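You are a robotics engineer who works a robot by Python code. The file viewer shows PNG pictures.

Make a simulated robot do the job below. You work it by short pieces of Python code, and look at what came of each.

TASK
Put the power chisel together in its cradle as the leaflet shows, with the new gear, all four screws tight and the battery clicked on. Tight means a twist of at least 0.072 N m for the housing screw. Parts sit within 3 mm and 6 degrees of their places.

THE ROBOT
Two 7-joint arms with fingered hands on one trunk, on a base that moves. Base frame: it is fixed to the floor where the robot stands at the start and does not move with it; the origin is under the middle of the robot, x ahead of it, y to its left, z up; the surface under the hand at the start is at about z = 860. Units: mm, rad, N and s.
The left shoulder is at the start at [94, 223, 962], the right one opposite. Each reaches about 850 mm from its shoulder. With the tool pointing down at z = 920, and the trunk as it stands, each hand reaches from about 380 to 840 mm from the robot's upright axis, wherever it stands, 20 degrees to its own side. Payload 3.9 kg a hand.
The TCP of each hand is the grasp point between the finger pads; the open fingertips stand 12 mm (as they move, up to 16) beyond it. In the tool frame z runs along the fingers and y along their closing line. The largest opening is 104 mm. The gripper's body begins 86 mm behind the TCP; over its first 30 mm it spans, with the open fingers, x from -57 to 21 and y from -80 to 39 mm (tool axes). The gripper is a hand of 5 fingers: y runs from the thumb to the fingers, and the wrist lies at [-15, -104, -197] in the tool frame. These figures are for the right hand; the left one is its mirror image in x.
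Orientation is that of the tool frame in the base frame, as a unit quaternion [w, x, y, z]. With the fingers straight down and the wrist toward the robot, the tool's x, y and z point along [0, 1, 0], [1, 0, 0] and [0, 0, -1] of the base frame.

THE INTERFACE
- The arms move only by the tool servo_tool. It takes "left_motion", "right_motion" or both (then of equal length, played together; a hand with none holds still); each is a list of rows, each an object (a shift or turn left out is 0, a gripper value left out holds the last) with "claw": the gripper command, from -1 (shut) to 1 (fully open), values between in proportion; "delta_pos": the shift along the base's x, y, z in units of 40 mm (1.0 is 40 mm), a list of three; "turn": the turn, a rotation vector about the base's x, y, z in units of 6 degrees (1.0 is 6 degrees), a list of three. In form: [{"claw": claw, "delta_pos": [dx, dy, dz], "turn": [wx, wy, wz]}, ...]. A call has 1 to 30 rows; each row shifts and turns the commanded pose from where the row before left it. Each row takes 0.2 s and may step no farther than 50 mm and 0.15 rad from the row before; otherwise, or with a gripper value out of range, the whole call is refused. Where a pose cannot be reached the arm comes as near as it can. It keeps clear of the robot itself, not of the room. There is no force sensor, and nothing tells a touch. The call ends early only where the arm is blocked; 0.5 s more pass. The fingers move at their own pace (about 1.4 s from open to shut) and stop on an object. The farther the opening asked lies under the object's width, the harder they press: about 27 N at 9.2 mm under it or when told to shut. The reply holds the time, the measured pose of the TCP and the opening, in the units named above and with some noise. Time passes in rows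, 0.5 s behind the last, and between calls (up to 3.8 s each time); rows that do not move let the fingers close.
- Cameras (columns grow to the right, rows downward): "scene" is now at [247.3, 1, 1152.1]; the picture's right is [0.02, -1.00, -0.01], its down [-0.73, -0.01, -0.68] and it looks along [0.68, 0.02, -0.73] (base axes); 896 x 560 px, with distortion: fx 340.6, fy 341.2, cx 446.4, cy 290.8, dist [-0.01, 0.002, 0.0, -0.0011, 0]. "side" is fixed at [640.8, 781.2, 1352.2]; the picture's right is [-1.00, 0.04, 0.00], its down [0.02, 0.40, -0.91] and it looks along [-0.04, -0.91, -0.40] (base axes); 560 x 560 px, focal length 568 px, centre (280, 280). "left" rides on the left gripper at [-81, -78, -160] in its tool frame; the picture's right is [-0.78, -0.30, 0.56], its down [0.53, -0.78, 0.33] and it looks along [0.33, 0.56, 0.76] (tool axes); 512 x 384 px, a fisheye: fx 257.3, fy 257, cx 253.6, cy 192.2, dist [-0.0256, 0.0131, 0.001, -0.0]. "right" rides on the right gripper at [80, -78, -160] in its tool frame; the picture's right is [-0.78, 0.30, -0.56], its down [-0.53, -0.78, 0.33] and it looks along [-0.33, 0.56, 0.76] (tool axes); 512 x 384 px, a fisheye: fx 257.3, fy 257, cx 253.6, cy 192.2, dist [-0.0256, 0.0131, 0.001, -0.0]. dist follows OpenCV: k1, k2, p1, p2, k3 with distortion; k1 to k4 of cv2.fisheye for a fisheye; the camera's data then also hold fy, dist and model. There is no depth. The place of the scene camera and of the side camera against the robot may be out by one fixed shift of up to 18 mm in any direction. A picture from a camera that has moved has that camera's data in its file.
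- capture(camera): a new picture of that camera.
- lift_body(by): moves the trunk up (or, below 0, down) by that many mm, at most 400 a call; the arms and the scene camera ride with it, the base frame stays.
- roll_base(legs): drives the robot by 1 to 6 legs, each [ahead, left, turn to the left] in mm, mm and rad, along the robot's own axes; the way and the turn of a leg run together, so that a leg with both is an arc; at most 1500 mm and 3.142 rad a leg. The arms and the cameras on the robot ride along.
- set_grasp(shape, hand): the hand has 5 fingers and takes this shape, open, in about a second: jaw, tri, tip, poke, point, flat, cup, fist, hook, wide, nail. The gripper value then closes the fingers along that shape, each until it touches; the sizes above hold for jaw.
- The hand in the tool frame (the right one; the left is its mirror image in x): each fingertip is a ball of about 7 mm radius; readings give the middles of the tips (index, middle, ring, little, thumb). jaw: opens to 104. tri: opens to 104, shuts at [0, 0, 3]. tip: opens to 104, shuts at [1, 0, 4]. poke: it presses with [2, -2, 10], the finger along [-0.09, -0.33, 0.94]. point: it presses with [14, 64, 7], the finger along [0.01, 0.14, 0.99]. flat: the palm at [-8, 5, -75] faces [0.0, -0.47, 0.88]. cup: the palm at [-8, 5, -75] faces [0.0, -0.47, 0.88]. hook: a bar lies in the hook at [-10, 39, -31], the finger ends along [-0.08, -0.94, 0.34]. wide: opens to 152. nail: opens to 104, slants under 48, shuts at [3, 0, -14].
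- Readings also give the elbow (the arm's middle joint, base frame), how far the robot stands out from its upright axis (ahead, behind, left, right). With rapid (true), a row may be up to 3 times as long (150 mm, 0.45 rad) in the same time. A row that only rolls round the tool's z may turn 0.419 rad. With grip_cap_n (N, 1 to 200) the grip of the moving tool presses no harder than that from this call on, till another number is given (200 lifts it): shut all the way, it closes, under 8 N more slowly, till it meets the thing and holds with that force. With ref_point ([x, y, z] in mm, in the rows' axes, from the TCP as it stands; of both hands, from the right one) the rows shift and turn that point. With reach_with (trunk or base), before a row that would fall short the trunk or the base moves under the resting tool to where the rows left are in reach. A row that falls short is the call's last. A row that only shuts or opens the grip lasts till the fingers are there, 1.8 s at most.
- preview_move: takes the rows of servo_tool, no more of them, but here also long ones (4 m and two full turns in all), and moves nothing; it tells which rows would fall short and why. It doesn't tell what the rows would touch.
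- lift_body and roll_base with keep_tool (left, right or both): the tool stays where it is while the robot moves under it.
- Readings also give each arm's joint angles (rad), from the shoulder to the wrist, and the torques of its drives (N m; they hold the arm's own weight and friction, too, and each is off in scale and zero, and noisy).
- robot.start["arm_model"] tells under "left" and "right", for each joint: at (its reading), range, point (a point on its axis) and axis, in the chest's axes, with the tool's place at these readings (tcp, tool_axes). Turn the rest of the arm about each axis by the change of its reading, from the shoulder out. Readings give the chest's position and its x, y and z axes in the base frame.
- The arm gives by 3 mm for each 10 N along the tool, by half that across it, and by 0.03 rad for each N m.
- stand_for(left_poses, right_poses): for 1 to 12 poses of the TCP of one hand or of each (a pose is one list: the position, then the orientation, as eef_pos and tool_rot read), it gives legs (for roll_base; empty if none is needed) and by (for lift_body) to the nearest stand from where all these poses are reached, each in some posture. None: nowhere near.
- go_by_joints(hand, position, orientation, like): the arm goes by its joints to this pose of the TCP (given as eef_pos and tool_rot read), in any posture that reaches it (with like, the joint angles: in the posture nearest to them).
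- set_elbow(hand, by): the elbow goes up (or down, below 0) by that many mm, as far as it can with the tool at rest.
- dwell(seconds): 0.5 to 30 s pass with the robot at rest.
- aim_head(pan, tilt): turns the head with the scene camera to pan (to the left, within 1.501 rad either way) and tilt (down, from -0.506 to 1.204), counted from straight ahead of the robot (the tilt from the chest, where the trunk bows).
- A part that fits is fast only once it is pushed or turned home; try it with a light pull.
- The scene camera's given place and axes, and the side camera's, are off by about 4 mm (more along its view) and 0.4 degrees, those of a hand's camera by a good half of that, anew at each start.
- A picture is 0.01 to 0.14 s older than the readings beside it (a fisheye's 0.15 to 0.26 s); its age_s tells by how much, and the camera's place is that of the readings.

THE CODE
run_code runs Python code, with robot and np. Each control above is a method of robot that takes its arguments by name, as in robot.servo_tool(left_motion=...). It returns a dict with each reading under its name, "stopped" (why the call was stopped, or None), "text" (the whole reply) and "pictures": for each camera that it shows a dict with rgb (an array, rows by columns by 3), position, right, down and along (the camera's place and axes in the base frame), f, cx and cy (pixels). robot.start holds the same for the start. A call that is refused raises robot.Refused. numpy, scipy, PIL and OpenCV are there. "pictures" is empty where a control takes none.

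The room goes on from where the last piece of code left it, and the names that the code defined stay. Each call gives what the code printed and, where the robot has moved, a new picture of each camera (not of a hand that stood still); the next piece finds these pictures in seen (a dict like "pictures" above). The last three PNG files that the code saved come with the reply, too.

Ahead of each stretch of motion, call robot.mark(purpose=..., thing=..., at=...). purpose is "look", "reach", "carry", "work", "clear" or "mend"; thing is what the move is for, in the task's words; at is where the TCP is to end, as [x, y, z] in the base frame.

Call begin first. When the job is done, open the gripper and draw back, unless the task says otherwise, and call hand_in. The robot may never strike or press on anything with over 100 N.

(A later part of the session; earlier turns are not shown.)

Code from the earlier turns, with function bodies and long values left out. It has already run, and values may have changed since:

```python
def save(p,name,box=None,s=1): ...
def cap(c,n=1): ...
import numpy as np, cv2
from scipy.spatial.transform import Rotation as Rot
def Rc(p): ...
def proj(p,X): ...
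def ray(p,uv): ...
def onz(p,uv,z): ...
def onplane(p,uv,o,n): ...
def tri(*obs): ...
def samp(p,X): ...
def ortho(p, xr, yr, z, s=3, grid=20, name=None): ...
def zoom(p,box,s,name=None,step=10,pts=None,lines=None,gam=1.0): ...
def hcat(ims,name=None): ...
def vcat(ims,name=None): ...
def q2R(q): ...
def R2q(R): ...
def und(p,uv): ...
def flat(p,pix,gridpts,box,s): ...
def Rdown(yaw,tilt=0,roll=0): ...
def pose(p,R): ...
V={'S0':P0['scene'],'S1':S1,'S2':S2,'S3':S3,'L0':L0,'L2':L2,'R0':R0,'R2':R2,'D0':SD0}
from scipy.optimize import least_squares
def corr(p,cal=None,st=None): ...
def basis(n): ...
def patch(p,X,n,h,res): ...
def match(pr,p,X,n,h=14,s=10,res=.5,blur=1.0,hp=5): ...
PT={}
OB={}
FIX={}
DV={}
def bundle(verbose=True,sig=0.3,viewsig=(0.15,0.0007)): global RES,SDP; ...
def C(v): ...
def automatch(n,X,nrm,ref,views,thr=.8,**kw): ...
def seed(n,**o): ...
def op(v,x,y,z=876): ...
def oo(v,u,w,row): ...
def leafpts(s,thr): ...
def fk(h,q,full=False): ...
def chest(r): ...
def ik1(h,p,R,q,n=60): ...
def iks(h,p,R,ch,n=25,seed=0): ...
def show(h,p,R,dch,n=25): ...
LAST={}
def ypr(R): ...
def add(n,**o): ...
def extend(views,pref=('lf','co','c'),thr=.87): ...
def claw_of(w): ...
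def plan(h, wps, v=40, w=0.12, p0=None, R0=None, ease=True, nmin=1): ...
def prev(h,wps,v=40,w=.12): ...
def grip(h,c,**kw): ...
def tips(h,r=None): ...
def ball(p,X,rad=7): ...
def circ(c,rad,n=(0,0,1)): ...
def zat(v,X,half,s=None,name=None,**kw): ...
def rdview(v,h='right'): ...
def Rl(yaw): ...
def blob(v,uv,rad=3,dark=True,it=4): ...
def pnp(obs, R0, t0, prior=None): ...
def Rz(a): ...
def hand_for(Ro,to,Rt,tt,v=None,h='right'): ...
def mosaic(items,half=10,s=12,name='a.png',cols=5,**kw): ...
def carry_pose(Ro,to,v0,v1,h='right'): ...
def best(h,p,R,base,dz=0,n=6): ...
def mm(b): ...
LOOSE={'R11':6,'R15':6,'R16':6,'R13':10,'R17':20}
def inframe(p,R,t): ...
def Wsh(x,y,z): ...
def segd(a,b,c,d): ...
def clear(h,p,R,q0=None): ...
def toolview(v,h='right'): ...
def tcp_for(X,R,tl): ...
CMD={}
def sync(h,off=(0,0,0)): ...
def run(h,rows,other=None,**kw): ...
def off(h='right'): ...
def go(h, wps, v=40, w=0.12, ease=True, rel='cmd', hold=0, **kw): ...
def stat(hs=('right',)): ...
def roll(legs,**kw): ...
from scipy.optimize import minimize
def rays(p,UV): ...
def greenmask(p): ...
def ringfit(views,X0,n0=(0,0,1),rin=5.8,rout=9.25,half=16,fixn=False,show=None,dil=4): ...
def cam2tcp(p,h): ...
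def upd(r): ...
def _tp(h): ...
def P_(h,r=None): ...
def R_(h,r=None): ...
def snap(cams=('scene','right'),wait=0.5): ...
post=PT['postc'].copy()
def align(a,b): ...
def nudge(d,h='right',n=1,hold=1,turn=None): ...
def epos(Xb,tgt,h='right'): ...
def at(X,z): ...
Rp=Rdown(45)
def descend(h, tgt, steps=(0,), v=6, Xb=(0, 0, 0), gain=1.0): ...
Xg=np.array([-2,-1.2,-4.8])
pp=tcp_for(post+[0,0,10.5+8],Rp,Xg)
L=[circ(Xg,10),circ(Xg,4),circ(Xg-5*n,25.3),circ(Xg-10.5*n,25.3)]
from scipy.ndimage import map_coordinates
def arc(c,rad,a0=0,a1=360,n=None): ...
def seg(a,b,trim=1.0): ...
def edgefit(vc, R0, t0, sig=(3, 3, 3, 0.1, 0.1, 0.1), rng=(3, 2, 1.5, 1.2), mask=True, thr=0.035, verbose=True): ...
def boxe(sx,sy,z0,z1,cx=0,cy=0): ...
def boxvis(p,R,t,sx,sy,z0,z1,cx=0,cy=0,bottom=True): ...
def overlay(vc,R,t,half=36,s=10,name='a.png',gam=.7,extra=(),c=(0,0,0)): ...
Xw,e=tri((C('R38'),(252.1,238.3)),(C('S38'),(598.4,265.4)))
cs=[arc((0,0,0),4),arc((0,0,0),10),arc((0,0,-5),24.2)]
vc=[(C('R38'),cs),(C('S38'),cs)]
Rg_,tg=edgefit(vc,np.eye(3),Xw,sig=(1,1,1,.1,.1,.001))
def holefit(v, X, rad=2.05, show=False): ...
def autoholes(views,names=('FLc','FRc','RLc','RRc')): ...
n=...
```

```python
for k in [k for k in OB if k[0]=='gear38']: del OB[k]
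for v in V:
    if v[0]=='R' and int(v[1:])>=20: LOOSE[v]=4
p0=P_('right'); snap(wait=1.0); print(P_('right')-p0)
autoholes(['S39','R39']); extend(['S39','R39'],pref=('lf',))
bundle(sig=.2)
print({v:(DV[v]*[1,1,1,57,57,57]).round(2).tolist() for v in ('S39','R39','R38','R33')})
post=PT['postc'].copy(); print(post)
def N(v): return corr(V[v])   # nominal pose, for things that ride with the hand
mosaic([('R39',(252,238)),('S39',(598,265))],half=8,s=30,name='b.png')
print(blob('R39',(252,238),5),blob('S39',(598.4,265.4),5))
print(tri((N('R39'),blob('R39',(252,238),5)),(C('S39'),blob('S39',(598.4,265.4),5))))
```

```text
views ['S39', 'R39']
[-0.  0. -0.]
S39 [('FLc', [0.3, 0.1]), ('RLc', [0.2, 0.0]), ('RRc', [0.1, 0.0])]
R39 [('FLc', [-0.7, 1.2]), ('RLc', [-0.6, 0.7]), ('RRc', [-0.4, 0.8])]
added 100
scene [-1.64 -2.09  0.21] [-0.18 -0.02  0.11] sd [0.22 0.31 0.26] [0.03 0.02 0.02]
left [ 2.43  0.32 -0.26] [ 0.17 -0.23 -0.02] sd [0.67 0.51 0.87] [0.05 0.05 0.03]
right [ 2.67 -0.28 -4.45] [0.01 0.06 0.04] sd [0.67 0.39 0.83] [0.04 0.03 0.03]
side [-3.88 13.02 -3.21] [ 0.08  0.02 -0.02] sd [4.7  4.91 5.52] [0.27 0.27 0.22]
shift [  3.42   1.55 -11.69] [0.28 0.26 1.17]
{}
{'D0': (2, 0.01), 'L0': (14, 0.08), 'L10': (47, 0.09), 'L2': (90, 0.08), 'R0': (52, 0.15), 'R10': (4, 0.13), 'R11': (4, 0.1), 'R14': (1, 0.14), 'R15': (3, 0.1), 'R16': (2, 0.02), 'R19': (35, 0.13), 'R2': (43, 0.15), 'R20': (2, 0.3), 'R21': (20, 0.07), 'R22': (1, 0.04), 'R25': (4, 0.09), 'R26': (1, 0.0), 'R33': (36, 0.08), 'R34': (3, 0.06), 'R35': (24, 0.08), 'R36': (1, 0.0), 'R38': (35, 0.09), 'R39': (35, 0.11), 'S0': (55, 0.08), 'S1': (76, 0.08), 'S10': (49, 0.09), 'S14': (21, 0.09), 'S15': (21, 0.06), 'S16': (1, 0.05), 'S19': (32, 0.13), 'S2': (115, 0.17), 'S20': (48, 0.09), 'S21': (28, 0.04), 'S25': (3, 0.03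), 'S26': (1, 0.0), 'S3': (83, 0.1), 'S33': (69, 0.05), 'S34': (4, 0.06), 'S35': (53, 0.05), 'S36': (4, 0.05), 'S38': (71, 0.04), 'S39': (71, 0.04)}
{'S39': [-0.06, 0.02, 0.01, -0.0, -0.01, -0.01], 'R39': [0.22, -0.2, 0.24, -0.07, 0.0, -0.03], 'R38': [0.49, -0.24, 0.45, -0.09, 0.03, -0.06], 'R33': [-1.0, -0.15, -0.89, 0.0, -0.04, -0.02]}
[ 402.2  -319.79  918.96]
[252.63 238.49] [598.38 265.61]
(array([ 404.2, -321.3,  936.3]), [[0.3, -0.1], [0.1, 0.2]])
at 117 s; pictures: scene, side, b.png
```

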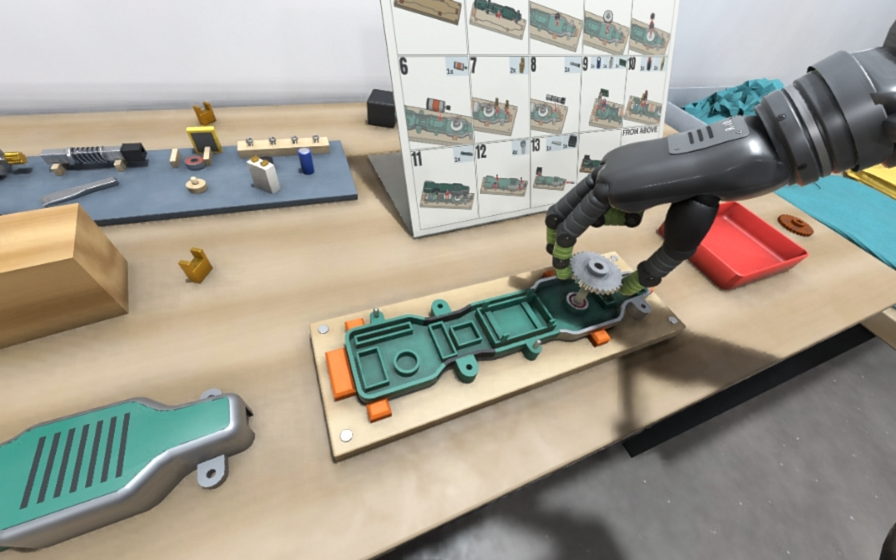

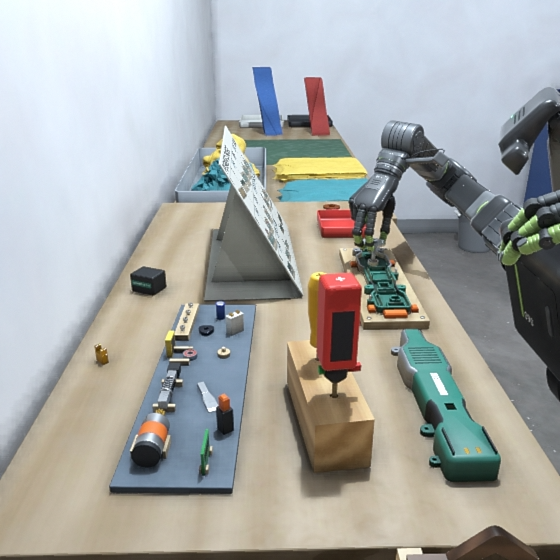

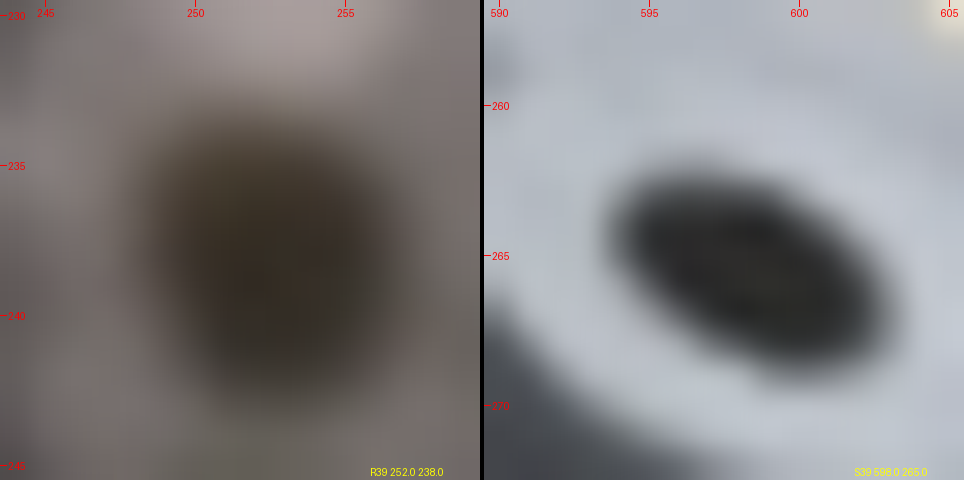

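```python
Xw=np.array([404.1,-321.15,936.3]); nw=np.array([0,-.03,1]); Xb=R_('right').T@(Xw-10.5*nw-P_('right')); Xg=R_('right').T@(Xw-P_('right'))
descend('right',post,(3.5,0.7,-4),v=3,Xb=Xb,gain=.85)
snap(); stat(); print(LAST['right_fingertips'])
Xw=P_('right')+R_('right')@Xg
vc=[(N('R40'),cs),(C('S40'),cs)]; overlay(vc,Rg_,Xw)
```

```text
step 3.5 err [2.15 0.   2.47] m-c [ 1.55 -1.32  2.45]
step 0.7 err [-0.35 -0.03 -1.82] m-c [ 0.88 -1.36  0.63]
step -4 err [ 0.2   0.39 -0.71] m-c [ 1.14 -0.96 -0.07]
views ['S40', 'R40']
right t 119.4 [ 399.82 -317.77  920.09] ypr [45.18 -0.05  0.27] open 41.1 q [ 2.54  1.54 -1.59  2.31  2.   -1.37  0.09] m-c [ 1.08 -0.97 -0.05]
[[9.3, 26.9, 4.1], [-9.8, 29.2, 4.3], [-24.3, -5.2, -65.1], [-37.2, -5.8, -71.9], [0.5, -28.5, 2.8]]
at 119 s; pictures: scene, right, side, a.png
```

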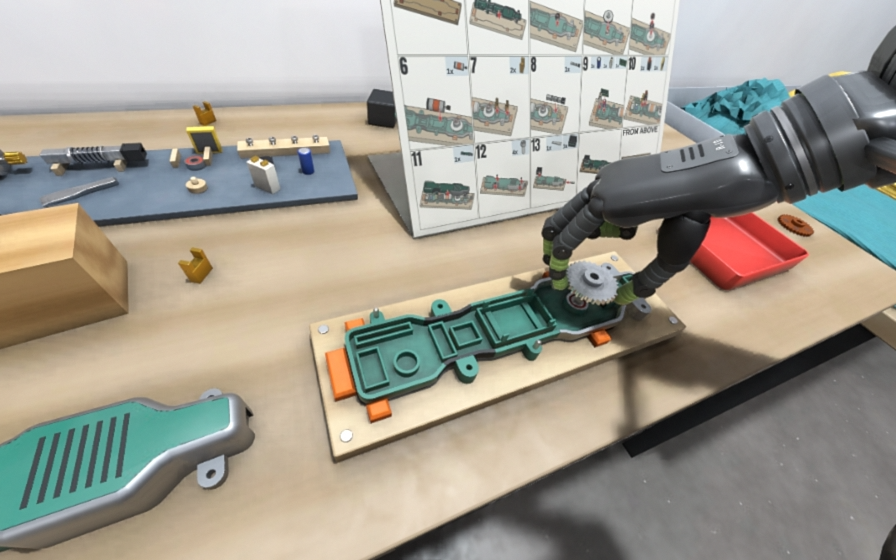

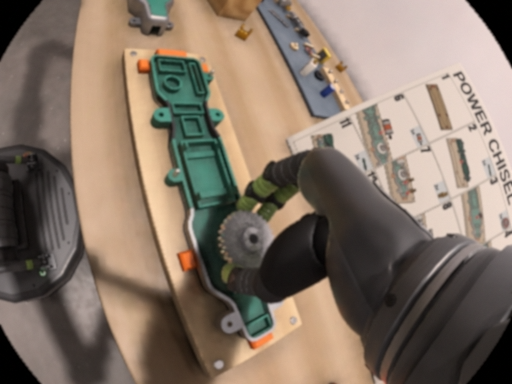

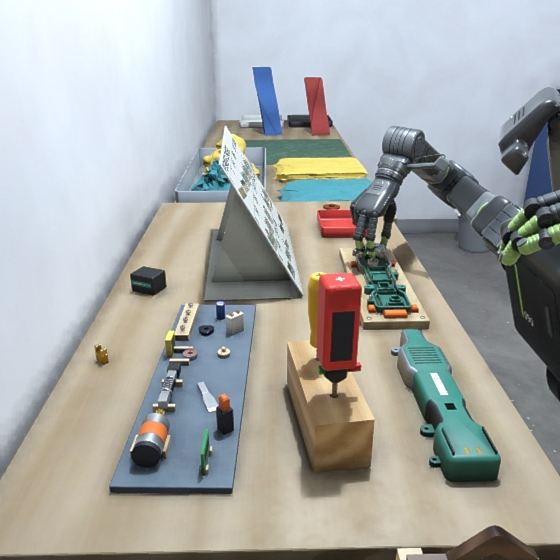

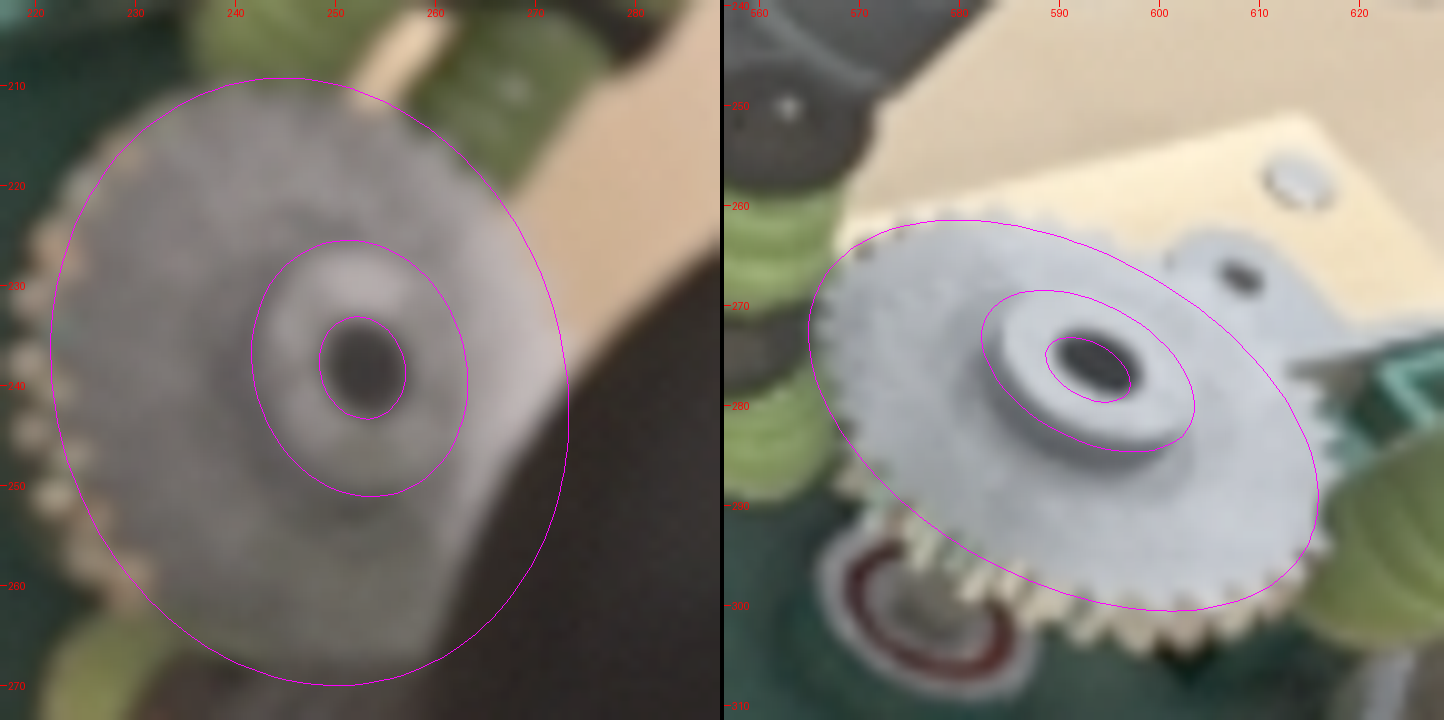

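```python
nudge([0,0,904-P_('right')[2]],n=4); print(epos(Xb,post),off())
robot.mark(purpose="clear",thing="new gear",at=[430,-280,950])
grip('right',claw_of(58))
go('right',[(CMD['right'][0]+[0,0,32],None),([440,-270,950],Rdown(45))],v=[12,25]); snap(); stat()
vc=[(C('R41'),cs),(C('S41'),cs)]
Rg_,tg=edgefit(vc,np.eye(3),at(post,899.8),sig=(1,1,2,.05,.05,.001)); print(tg,Rg_[:,2])
overlay(vc,Rg_,tg)
```

```text
[ -0.7    2.58 -21.15] (array([ 0.25,  1.23, -0.42]), array([0.25, 0.24, 0.2 ]))
rows 7 err [-1.56 -0.96  0.69] [0.24 0.26 0.11] meas-cmd [-1.56 -0.96  0.69] [0.24 0.26 0.11]
views ['S41', 'R41']
right t 124.6 [ 438.54 -271.02  950.63] ypr [45.13 -0.06  0.33] open 57.7 q [ 2.59  1.29 -1.65  2.2   1.98 -1.3   0.21] m-c [-1.46 -1.02  0.63]
edgefit n 277 med 0.73 d [-1.81  0.74  1.98] [-0.96 -2.72  0.  ] sd [0.11 0.12 0.18] [0.37 0.49 0.06]
[ 400.38 -319.04  901.78] [-0.05  0.02  1.  ]
at 125 s; pictures: scene, right, side, a.png
```

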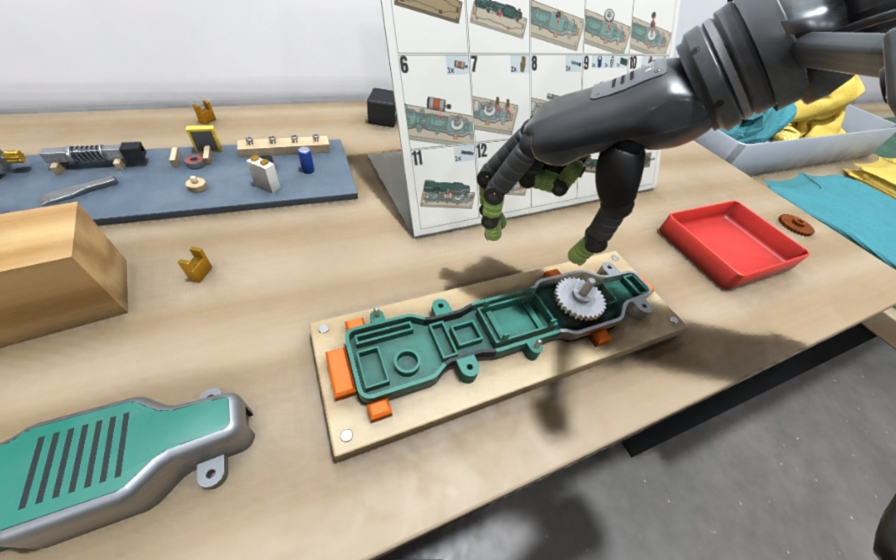

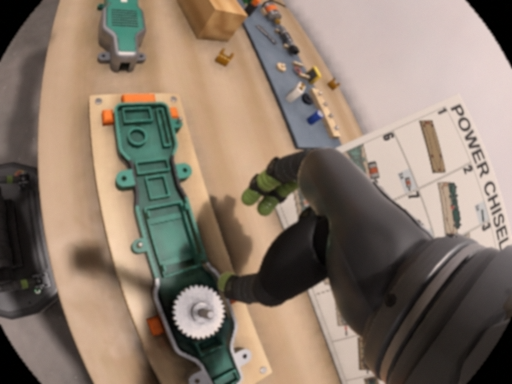

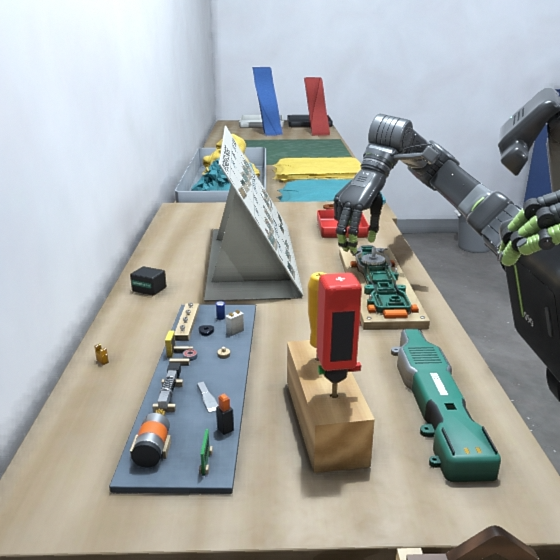

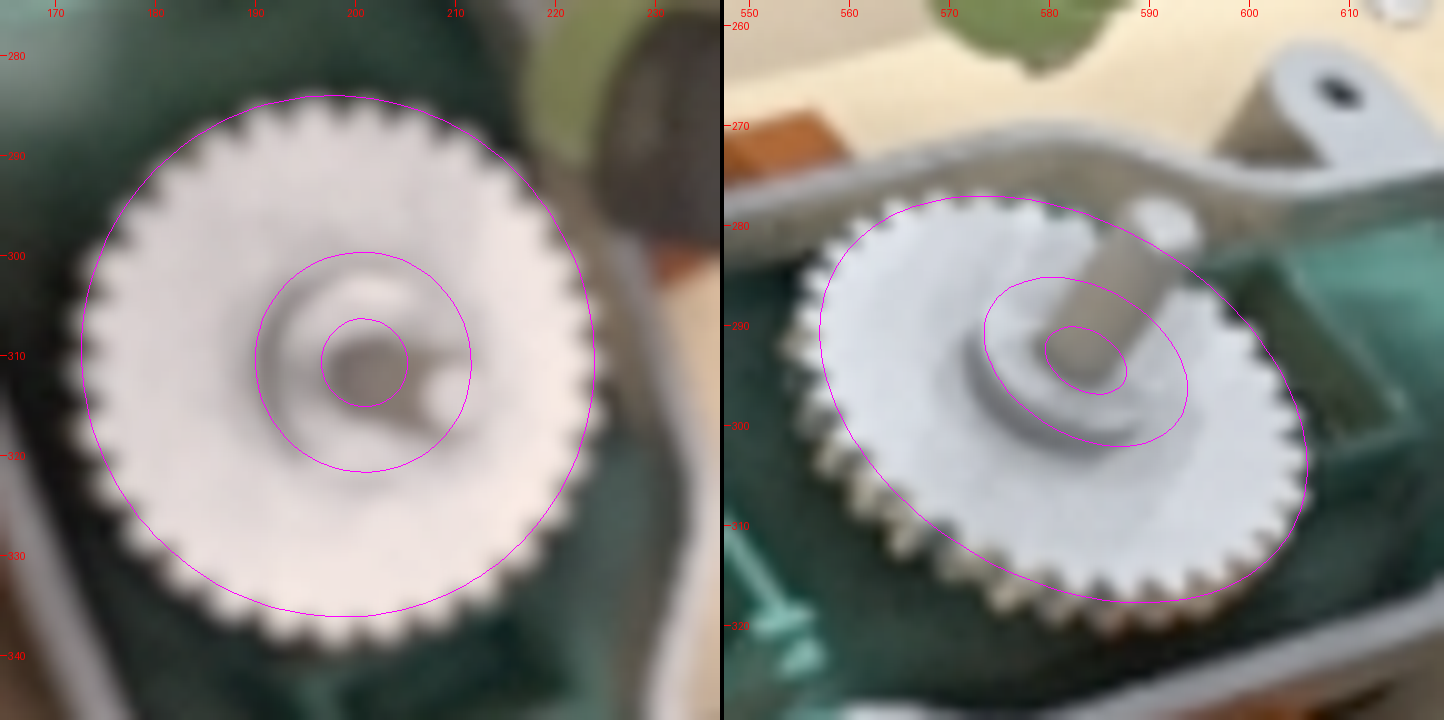

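```python
autoholes(['S41','R41'])
hcat([ortho(C(v),(660,800),(-130,50),878,s=4.5,grid=10) for v in ('R21','R22')],'a.png')
hcat([zoom(toolview('S35'),(490,150,660,290),5,gam=.7),zoom(toolview('R35'),(215,150,340,320),4,gam=.6)],'b.png')
tv=toolview('S35'); print(tv['position'],V['S35']['rd']['right_fingertips'])
```

```text
S41 [('FLc', [0.2, 0.2]), ('FRc', [0.2, 0.2]), ('RLc', [0.0, 0.1]), ('RRc', [0.1, 0.1])]
R41 [('FRc', [-0.9, 1.6]), ('RLc', [-1.4, 1.2]), ('RRc', [-1.4, 0.9])]
[ 250.34   29.28 -190.92] [[1.5, 22.3, -13.1], [-8.7, -3.4, -46.5], [-25.3, -7.0, -56.5], [-36.5, -7.7, -63.0], [1.3, -22.5, -15.0]]
at 125 s; pictures: a.png, b.png
```

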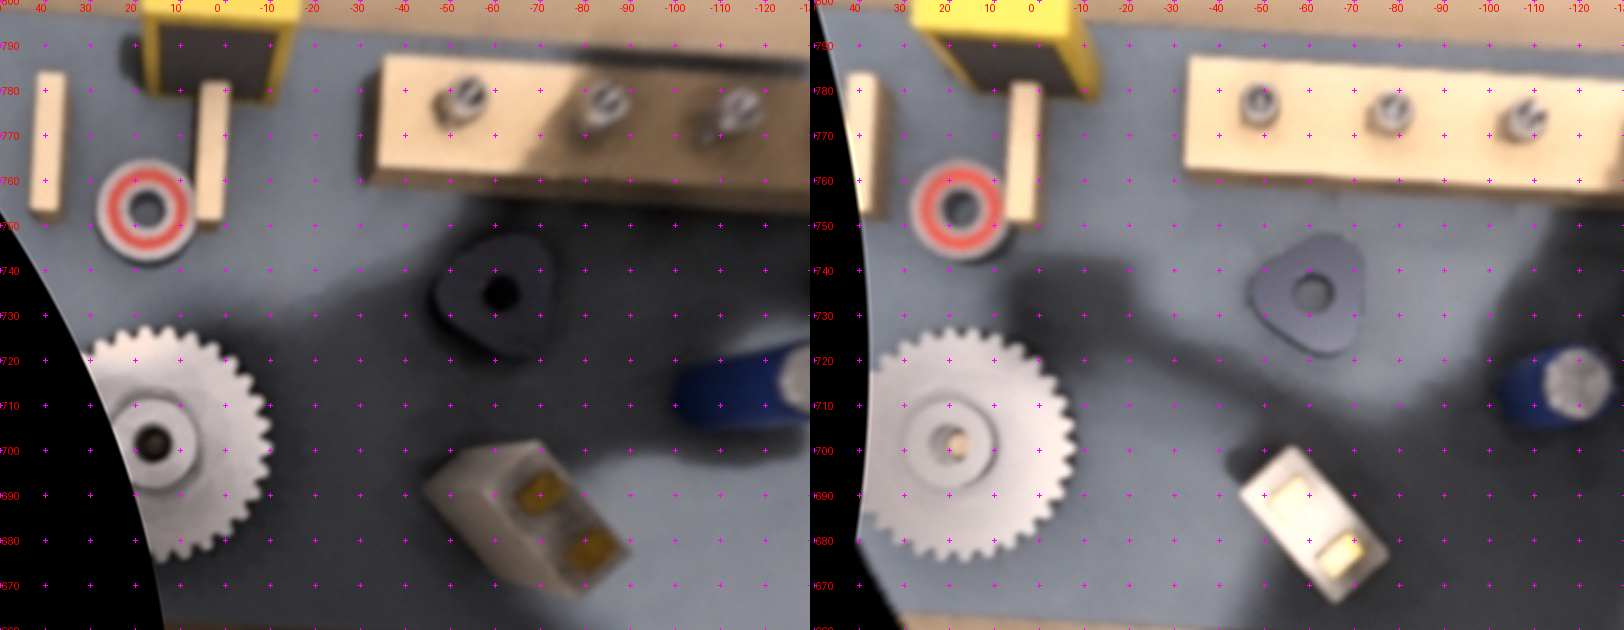

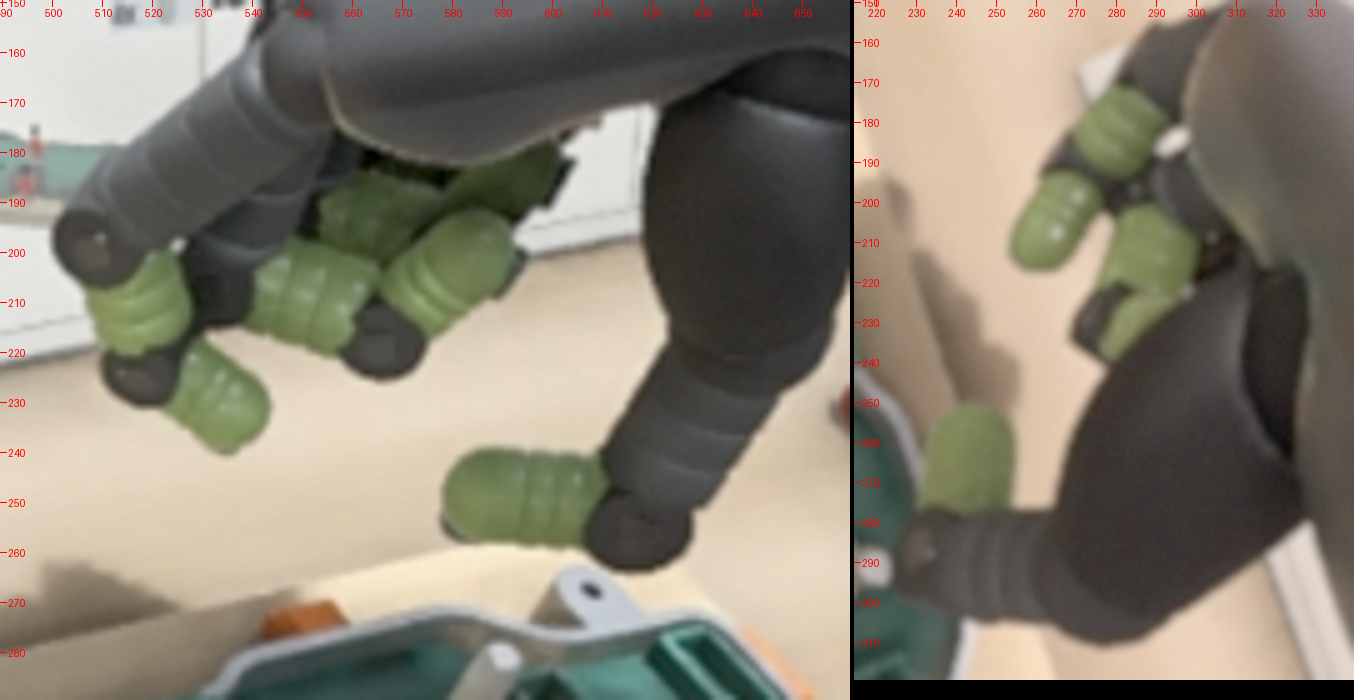

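```python
for nm,uv,x in [('idx tip',(536,231),2),('idx DIP',(517,224),2),('idx PIP',(508,198),3),('idx MCP',(548,157),5),('th tip',(587,248),2),('th IP',(617,256),2),('th MCP',(638,212),2),('th base',(645,172),2),('mid PIP',(533,207),-9),('mid DIP',(566,218),-8)]:
    print(nm,onplane(tv,uv,[x,0,0],[1,0,0]))
def caps(a,b,r,n=6): return [(np.array(a,float)+(np.array(b,float)-a)*t,r) for t in np.linspace(0,1,n)]
def handballs(shape,w):
    h=w/2+7.3
    curl=caps((-9,34,-26),(-7.5,4,-27),7.5)+caps((-9,34,-26),(-12,33,-75),8)+caps((-26,32,-32),(-25,4,-35),7.5)+caps((-26,32,-32),(-29,30,-78),8)+caps((-43,26,-45),(-38,4,-47),7)+caps((-43,26,-45),(-47,22,-80),8)
    if shape=='nail':
        return caps((2,h,-13),(2,h+15,-18),7.5)+caps((2,h+15,-18),(3,h+24,-41),8)+caps((3,h+24,-41),(5,33,-77),8.5)+caps((2,-h,-14),(2,-h-22,-15),8)+caps((2,-h-22,-15),(1,-h-24,-55),9)+caps((1,-h-24,-55),(0,-32,-90),13)+curl
    if shape=='tip':
        return caps((0.5,h,3.6),(1,h+5,-9),7.3)+caps((1,h+5,-9),(2,h*.7+19,-31),8)+caps((2,h*.7+19,-31),(5,33,-77),8.5)+caps((0,-h,3.4),(0,-h-11,-12),8)+caps((0,-h-11,-12),(0,-h*.5-22,-50),9)+caps((0,-h*.5-22,-50),(0,-30,-90),13)+curl
    if shape=='tri':
        o=[]
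        for x in (8.5,-8.5): o+=caps((x,h,4.2),(x,h+5,-9),7.3)+caps((x,h+5,-9),(x,h*.7+19,-31),8)+caps((x,h*.7+19,-31),(x-3,33,-77),8.5)
        return o+caps((0,-h,3.4),(0,-h-11,-12),8)+caps((0,-h-11,-12),(0,-h*.5-22,-50),9)+caps((0,-h*.5-22,-50),(0,-30,-90),13)+curl[12:]
BOX={'strip':((771,-92),(24,120),-2.3,881.3),'blk':((685,-60.5),(14,28),-47,908),'wb1':((766,3.5),(31,6),-2.3,879.5),'wb2':((768,39),(31,6),-2.3,879.5),'flt':((786,3),(8,30),-2.3,901.5)}
CYL={'cap':((713,-111.4),7.6,900),'peg':((701,15.5),10,878),'pegt':((701,15.5),3.5,883),'bA':((753.6,17.2),11,878),'cam':((735,-61),14.5,878)}
for i in range(4): CYL['scr%d'%i]=(tuple(PT['scr%d'%i][:2]),4.2,890)
def hclear(p,R,shape,w,skip=(),hand='right',BOX=BOX,CYL=CYL):
    B=handballs(shape,w); s=np.array([1 if hand=='right' else -1,1,1]); Cn=np.array([p+R@(b[0]*s) for b in B]); r=np.array([b[1] for b in B]); out={}
    for n,(c,sz,a,top) in BOX.items():
        if n in skip: continue
        q=(Cn-[c[0],c[1],0])@Rz(a); d=np.stack([abs(q[:,0])-sz[0]/2,abs(q[:,1])-sz[1]/2,q[:,2]-top],1); out[n]=(np.linalg.norm(np.maximum(d,0),axis=1)+np.minimum(d.max(1),0)-r).min()
    for n,(c,rad,top) in CYL.items():
        if n in skip: continue
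        d=np.stack([np.hypot(Cn[:,0]-c[0],Cn[:,1]-c[1])-rad,Cn[:,2]-top],1); out[n]=(np.linalg.norm(np.maximum(d,0),axis=1)+np.minimum(d.max(1),0)-r).min()
    k=sorted(out,key=out.get)[:2]; return [(n,round(float(out[n]),1)) for n in k]
for yaw in range(-120,121,10):
    R=Rdown(yaw)
    print(yaw,'nail',hclear(tcp_for([735,-61,876.5],R,[2.5,0,-14.5]),R,'nail',33,('cam',)),'left',hclear(tcp_for([735,-61,876.5],R,[-2.5,0,-14.5]),R,'nail',33,('cam',),'left'),' tip',hclear(tcp_for([735,-61,876.5],R,[0,0,3.5]),R,'tip',33,('cam',)))
```

```text
idx tip [  2.    20.61 -13.94]
idx DIP [  2.    37.8  -14.43]
idx PIP [  3.    51.65 -36.24]
idx MCP [  5.    32.69 -78.79]
th tip [  2.   -23.62 -14.38]
th IP [  2.   -47.79 -16.5 ]
th MCP [  2.   -42.24 -58.4 ]
th base [  2.   -31.43 -87.01]
mid PIP [ -9.    30.2  -28.08]
mid DIP [ -8.     1.51 -28.67]
-120 nail [('blk', -9.0), ('cap', -5.2)] left [('cap', -4.9), ('strip', -0.2)]  tip [('blk', 2.1), ('strip', 4.0)]
-110 nail [('blk', -9.0), ('cap', -6.0)] left [('cap', -6.2), ('scr1', 3.2)]  tip [('blk', 4.1), ('cap', 7.1)]
-100 nail [('blk', -6.4), ('cap', -0.9)] left [('cap', -1.8), ('scr1', 1.8)]  tip [('blk', 5.3), ('cap', 5.6)]
-90 nail [('blk', -4.1), ('cap', 3.7)] left [('scr1', -0.3), ('scr2', 2.4)]  tip [('cap', 6.6), ('blk', 7.6)]
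-80 nail [('cap', -1.7), ('blk', 1.8)] left [('scr1', -2.6), ('strip', 1.5)]  tip [('cap', 5.8), ('blk', 11.1)]
-70 nail [('cap', -3.4), ('strip', 2.6)] left [('scr1', -4.0), ('strip', -1.1)]  tip [('cap', 5.7), ('strip', 7.3)]
-60 nail [('strip', -3.1), ('cap', -1.0)] left [('strip', -3.9), ('scr1', -3.8)]  tip [('strip', 3.3), ('cap', 8.1)]
-50 nail [('strip', -8.5), ('cap', -1.0)] left [('strip', -9.3), ('scr1', -6.2)]  tip [('strip', -0.2), ('scr1', 5.2)]
-40 nail [('strip', -9.8), ('scr1', -1.1)] left [('strip', -9.8), ('scr1', -7.7)]  tip [('strip', -2.9), ('scr1', 1.0)]
-30 nail [('strip', -10.8), ('scr1', -8.0)] left [('strip', -10.8), ('scr1', -8.8)]  tip [('strip', -5.2), ('scr1', -1.4)]
-20 nail [('strip', -10.8), ('scr1', -9.4)] left [('strip', -10.8), ('scr1', -8.7)]  tip [('strip', -6.9), ('blk', -2.6)]
-10 nail [('blk', -14.2), ('strip', -11.7)] left [('blk', -13.6), ('strip', -11.8)]  tip [('blk', -7.7), ('strip', -7.2)]
0 nail [('blk', -12.8), ('strip', -11.8)] left [('blk', -14.4), ('strip', -11.8)]  tip [('strip', -7.2), ('blk', -5.3)]
10 nail [('strip', -11.5), ('scr0', -7.0)] left [('strip', -11.3), ('blk', -8.1)]  tip [('strip', -7.1), ('scr0', -1.7)]
20 nail [('strip', -10.8), ('scr0', -10.5)] left [('strip', -10.8), ('scr0', -9.5)]  tip [('strip', -5.7), ('scr0', -1.6)]
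30 nail [('strip', -10.3), ('scr0', -7.2)] left [('strip', -9.8), ('scr0', -2.8)]  tip [('strip', -3.5), ('scr0', 1.4)]
40 nail [('strip', -9.3), ('scr0', -7.7)] left [('strip', -9.3), ('scr0', 4.0)]  tip [('strip', -0.8), ('scr0', 5.8)]
50 nail [('strip', -6.9), ('scr0', -3.1)] left [('strip', -6.0), ('cap', 0.9)]  tip [('strip', 2.5), ('cap', 7.1)]
60 nail [('cap', -7.1), ('scr0', -4.0)] left [('cap', -5.9), ('strip', 0.7)]  tip [('cap', 4.2), ('strip', 6.4)]
70 nail [('cap', -7.2), ('scr0', -2.9)] left [('cap', -7.9), ('blk', 0.5)]  tip [('cap', 3.8), ('strip', 10.7)]
80 nail [('scr0', -1.3), ('cap', -1.2)] left [('blk', -5.6), ('cap', -3.1)]  tip [('cap', 6.1), ('strip', 15.2)]
90 nail [('scr0', 1.0), ('strip', 5.0)] left [('blk', -6.8), ('cap', 4.6)]  tip [('cap', 10.4), ('strip', 16.1)]
100 nail [('scr0', 2.6), ('strip', 6.0)] left [('blk', -7.2), ('strip', 6.9)]  tip [('strip', 11.3), ('cap', 15.8)]
110 nail [('strip', -1.6), ('scr0', 3.9)] left [('blk', -7.8), ('strip', -0.7)]  tip [('strip', 6.4), ('scr2', 12.6)]
120 nail [('strip', -8.7), ('scr2', -1.1)] left [('blk', -9.0), ('strip', -7.8)]  tip [('strip', 2.1), ('scr2', 9.4)]
at 125 s; pictures: none, as the robot has not moved
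```

```python
BOX['chisel']=((720,128),(14,66),-67+90,873); BOX['ham']=((783,117),(16,92),-2.3,893)
def search(c0,name,w,yaws,extra={}):
    res=[]; cy=dict(CYL); cy.update(extra)
    for dx in range(-40,11,5):
        for dy in range(-10,61,5):
            c=np.array([c0[0]+dx,c0[1]+dy,876.5])
            for yaw in yaws:
                R=Rdown(yaw); o=hclear(tcp_for(c,R,[2.5,0,-14.5]),R,'nail',w,(name,),CYL=cy)
                if o[0][1]>3.5: res.append((np.hypot(dx,dy),c[:2].tolist(),yaw,o))
    for r_ in sorted(res,key=lambda r:r[0])[:8]: print(r_)
search((735,-61),'cam',34,range(-30,71,10))
search((753.6,17.2),'bA',31,range(-30,91,10),{'cam':((0,0),1,0)})
```

```text
(np.float64(15.811388300841896), [730.0, -46.0], 70, [('wb1', 3.7), ('scr0', 3.8)])
(np.float64(18.027756377319946), [720.0, -71.0], 50, [('strip', 4.0), ('scr1', 4.0)])
(np.float64(18.027756377319946), [720.0, -51.0], 60, [('strip', 4.7), ('scr0', 5.4)])
(np.float64(18.027756377319946), [725.0, -46.0], 60, [('scr0', 4.4), ('strip', 4.7)])
(np.float64(18.027756377319946), [725.0, -46.0], 70, [('cap', 4.1), ('strip', 5.8)])
(np.float64(20.0), [715.0, -61.0], 40, [('blk', 4.5), ('strip', 4.9)])
(np.float64(20.0), [715.0, -61.0], 50, [('scr0', 4.5), ('strip', 5.1)])
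(np.float64(20.0), [715.0, -61.0], 60, [('scr0', 5.4), ('strip', 5.7)])
(np.float64(20.0), [733.6, 17.2], 90, [('wb2', 4.5), ('flt', 4.7)])
(np.float64(20.615528128088304), [733.6, 12.2], 90, [('flt', 3.6), ('wb2', 3.9)])
(np.float64(20.615528128088304), [733.6, 22.2], 90, [('wb2', 4.7), ('flt', 6.9)])
(np.float64(22.360679774997898), [733.6, 27.2], 90, [('wb2', 4.9), ('wb1', 8.3)])
(np.float64(25.0), [728.6, 17.2], 80, [('wb2', 4.4), ('flt', 5.7)])
(np.float64(25.0), [728.6, 17.2], 90, [('wb2', 7.6), ('flt', 8.7)])
(np.float64(25.0), [733.6, 32.2], 80, [('wb2', 3.9), ('ham', 6.0)])
(np.float64(25.0), [733.6, 32.2], 90, [('ham', 5.2), ('wb2', 5.2)])
at 125 s; pictures: none, as the robot has not moved
```

```python
robot.mark(purpose="reach",thing="second bearing",at=[754,17,888])
r=upd(robot.set_grasp(shape='poke',hand='right')); print(r['right_fingertips'],r['right_opening'])
Rk=Rdown(45); bA=PT['bA'].copy(); cam=PT['cam'].copy(); print(bA,cam)
tipk=np.array(r['right_fingertips'][0])
pk=tcp_for(bA+[0,0,6.3],Rk,tipk); q=None
for p in (pk,tcp_for([717,-58,884],Rk,tipk)): q=clear('right',p,Rk,q)
go('right',[([560,-110,955],Rk),(pk+[-25,-15,45],),(pk+[0,0,12],)],v=[40,40,15]); snap(); stat(); print(LAST['right_fingertips'])
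T=tips('right')
hcat([zat(v,T[0],55,6,lines=[ball(C(v),t) for t in T[[0,4]]]+[circ(bA,4)],gam=.7) for v in ('R42','S42')],'a.png')
```

```text
[[1.5, 0.6, 2.7], [-10.1, -2.8, -41.3], [-25.5, -7.1, -51.1], [-37.6, -8.4, -55.9], [14.9, 1.5, -36.6]] 0.0
[753.56  17.42 877.96] [734.81 -60.93 878.18]
[754.  16. 887.] ikerr 0.000 q [ 2.13 -0.02 -1.71  0.67  1.91 -1.05 -0.12] elbow [ 447. -243. 1043.] {'leafL': ('fore', 51)}
[718. -59. 887.] ikerr 0.000 q [ 2.2   0.3  -1.75  1.13  1.87 -0.99  0.03] elbow [ 433. -350. 1059.] {'leafL': ('fore', 14), 'leafT': ('fore', 41)}
rows 15 err [ 0.36 -1.52 -0.22] [0.19 0.18 0.07] meas-cmd [ 0.36 -1.52 -0.22] [0.19 0.18 0.07]
views ['S42', 'R42']
right t 131.1 [754.74  14.4  898.83] ypr [45.06 -0.    0.27] open 0.0 q [ 2.15 -0.03 -1.65  0.65  1.88 -1.09 -0.12] m-c [ 0.54 -1.54 -0.13]
[[3.2, -1.3, 2.6], [-9.1, -3.2, -46.4], [-25.3, -6.6, -55.6], [-36.6, -9.1, -61.2], [6.1, -3.6, -41.1]]
at 131 s; pictures: scene, right, side, a.png
```

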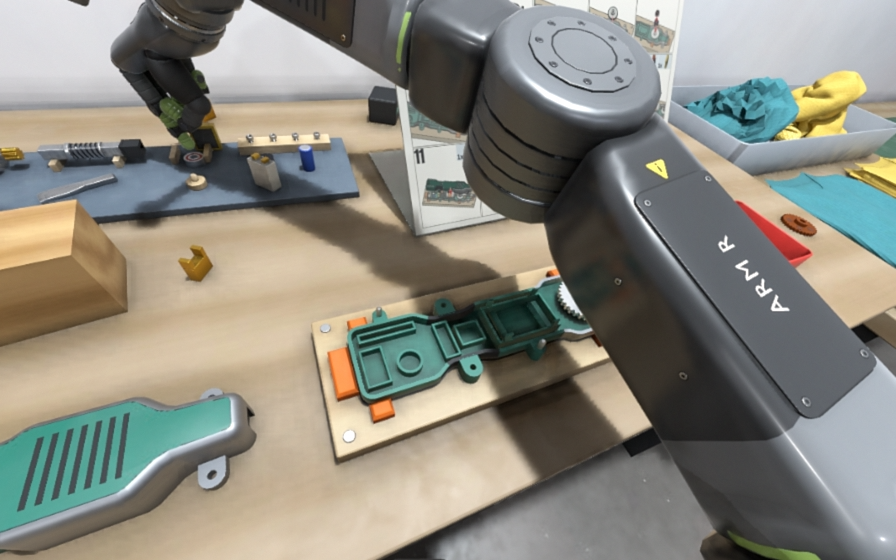

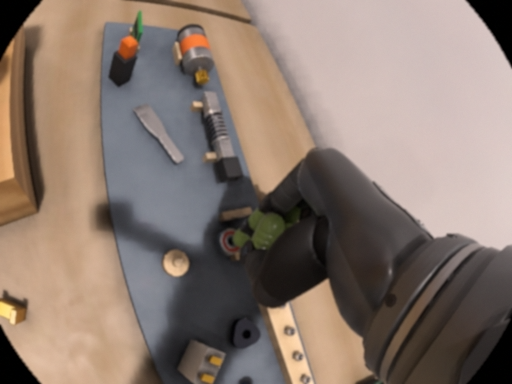

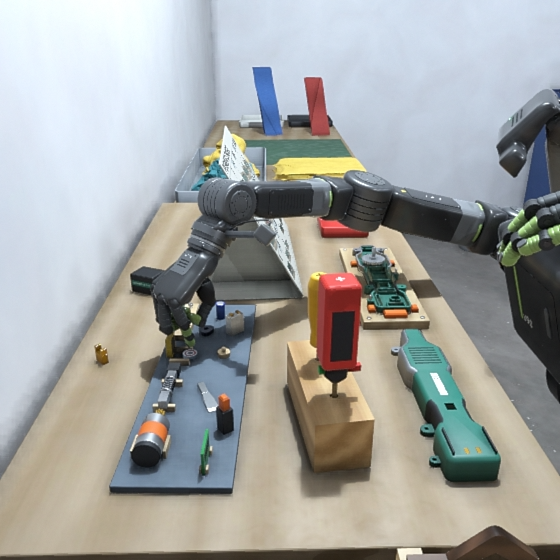

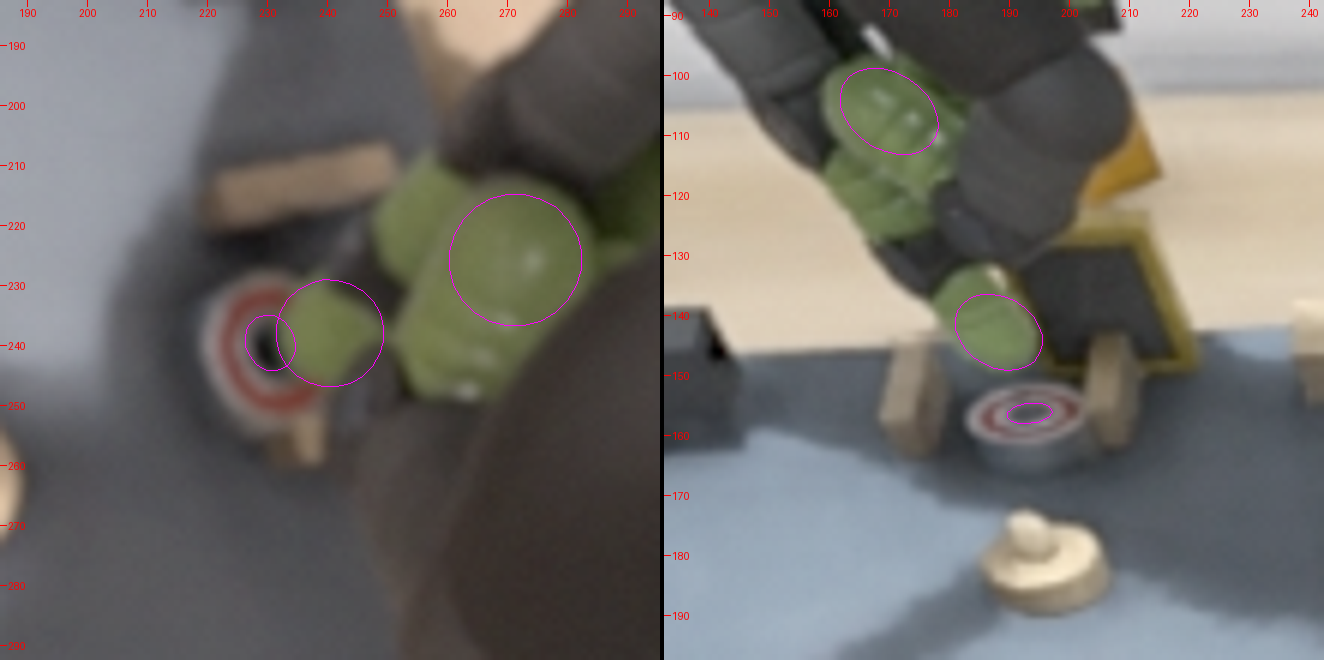

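```python
tipk=np.array([3.0,-1.0,2.6])
robot.mark(purpose="work",thing="second bearing",at=[728,19,886])
descend('right',bA+[0,0,5.3],(0,),v=5,Xb=tipk,gain=.7)
if off()[0][2]<0.5: nudge([0,0,-1.2]); print(off())
nudge([-26,3,0],n=5,hold=1); print(epos(tipk,bA),off())
robot.mark(purpose="reach",thing="cam",at=[735,-61,888])
Rk2=Rdown(30); pk=tcp_for(cam+[0,0,6.3],Rk2,tipk)
q=None
for p,R in [(pk,Rk2),(pk+[-18,3,0],Rk2),(tcp_for([717,-58,876.5],Rdown(52),[2.5,0,-14.5]),Rdown(52)),(tcp_for([727,20,876.5],Rdown(80),[2.5,0,-14.5]),Rdown(80))]: q=clear('right',p,R,q)
go('right',[(CMD['right'][0]+[0,0,22],None),(pk+[0,15,26],Rk2),(pk+[0,0,12],)],v=[12,25,12]); snap(); stat()
print(ringfit([C('R43'),C('S43')],bA+[-26,3,0],fixn=True,show='b.png'))
T=tips('right')
hcat([zat(v,T[0],55,6,lines=[ball(C(v),t) for t in T[[0,4]]]+[circ(cam,4)],gam=.7) for v in ('R43','S43')],'a.png')
```

```text
step 0 err [-1.2   1.04  2.3 ] m-c [-0.16 -0.03  2.16]
[-27.66   3.31   6.09] (array([-0.64, -0.76,  0.66]), array([ 0.34, -0.02,  0.01]))
[737. -63. 887.] ikerr 0.000 q [ 2.22  0.26 -1.81  1.11  1.73 -0.98  0.35] elbow [ 433. -335. 1070.] {'leafL': ('fore', 25), 'leafT': ('fore', 52)}
[719. -60. 887.] ikerr 0.000 q [ 2.24  0.29 -1.82  1.21  1.71 -0.97  0.43] elbow [ 428. -345. 1077.] {'leafL': ('fore', 37)}
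[719. -60. 862.] ikerr 0.000 q [ 2.11  0.31 -1.69  1.1   1.89 -0.99 -0.15] elbow [ 439. -350. 1037.] {'leafL': ('fore', -7), 'leafT': ('fore', 44)}
[729.  20. 862.] ikerr 0.001 q [ 2.02 -0.24 -1.5   0.13  2.11 -1.39 -1.04] elbow [ 439. -174. 1013.] {'leafL': ('fore', 46)}
rows 8 err [-1.18 -0.11 -0.27] [0.2  0.15 0.27] meas-cmd [-1.18 -0.11 -0.27] [0.2  0.15 0.27]
views ['S43', 'R43']
right t 136.2 [736.04 -63.04 898.88] ypr [30.27  0.05  0.25] open 0.0 q [ 2.25  0.26 -1.79  1.1   1.75 -1.01  0.34] m-c [-1.13 -0.02 -0.2 ]
(array([730.09,  18.36, 878.81]), array([-0.,  0.,  1.]))
at 136 s; pictures: scene, right, side, b.png, a.png
```

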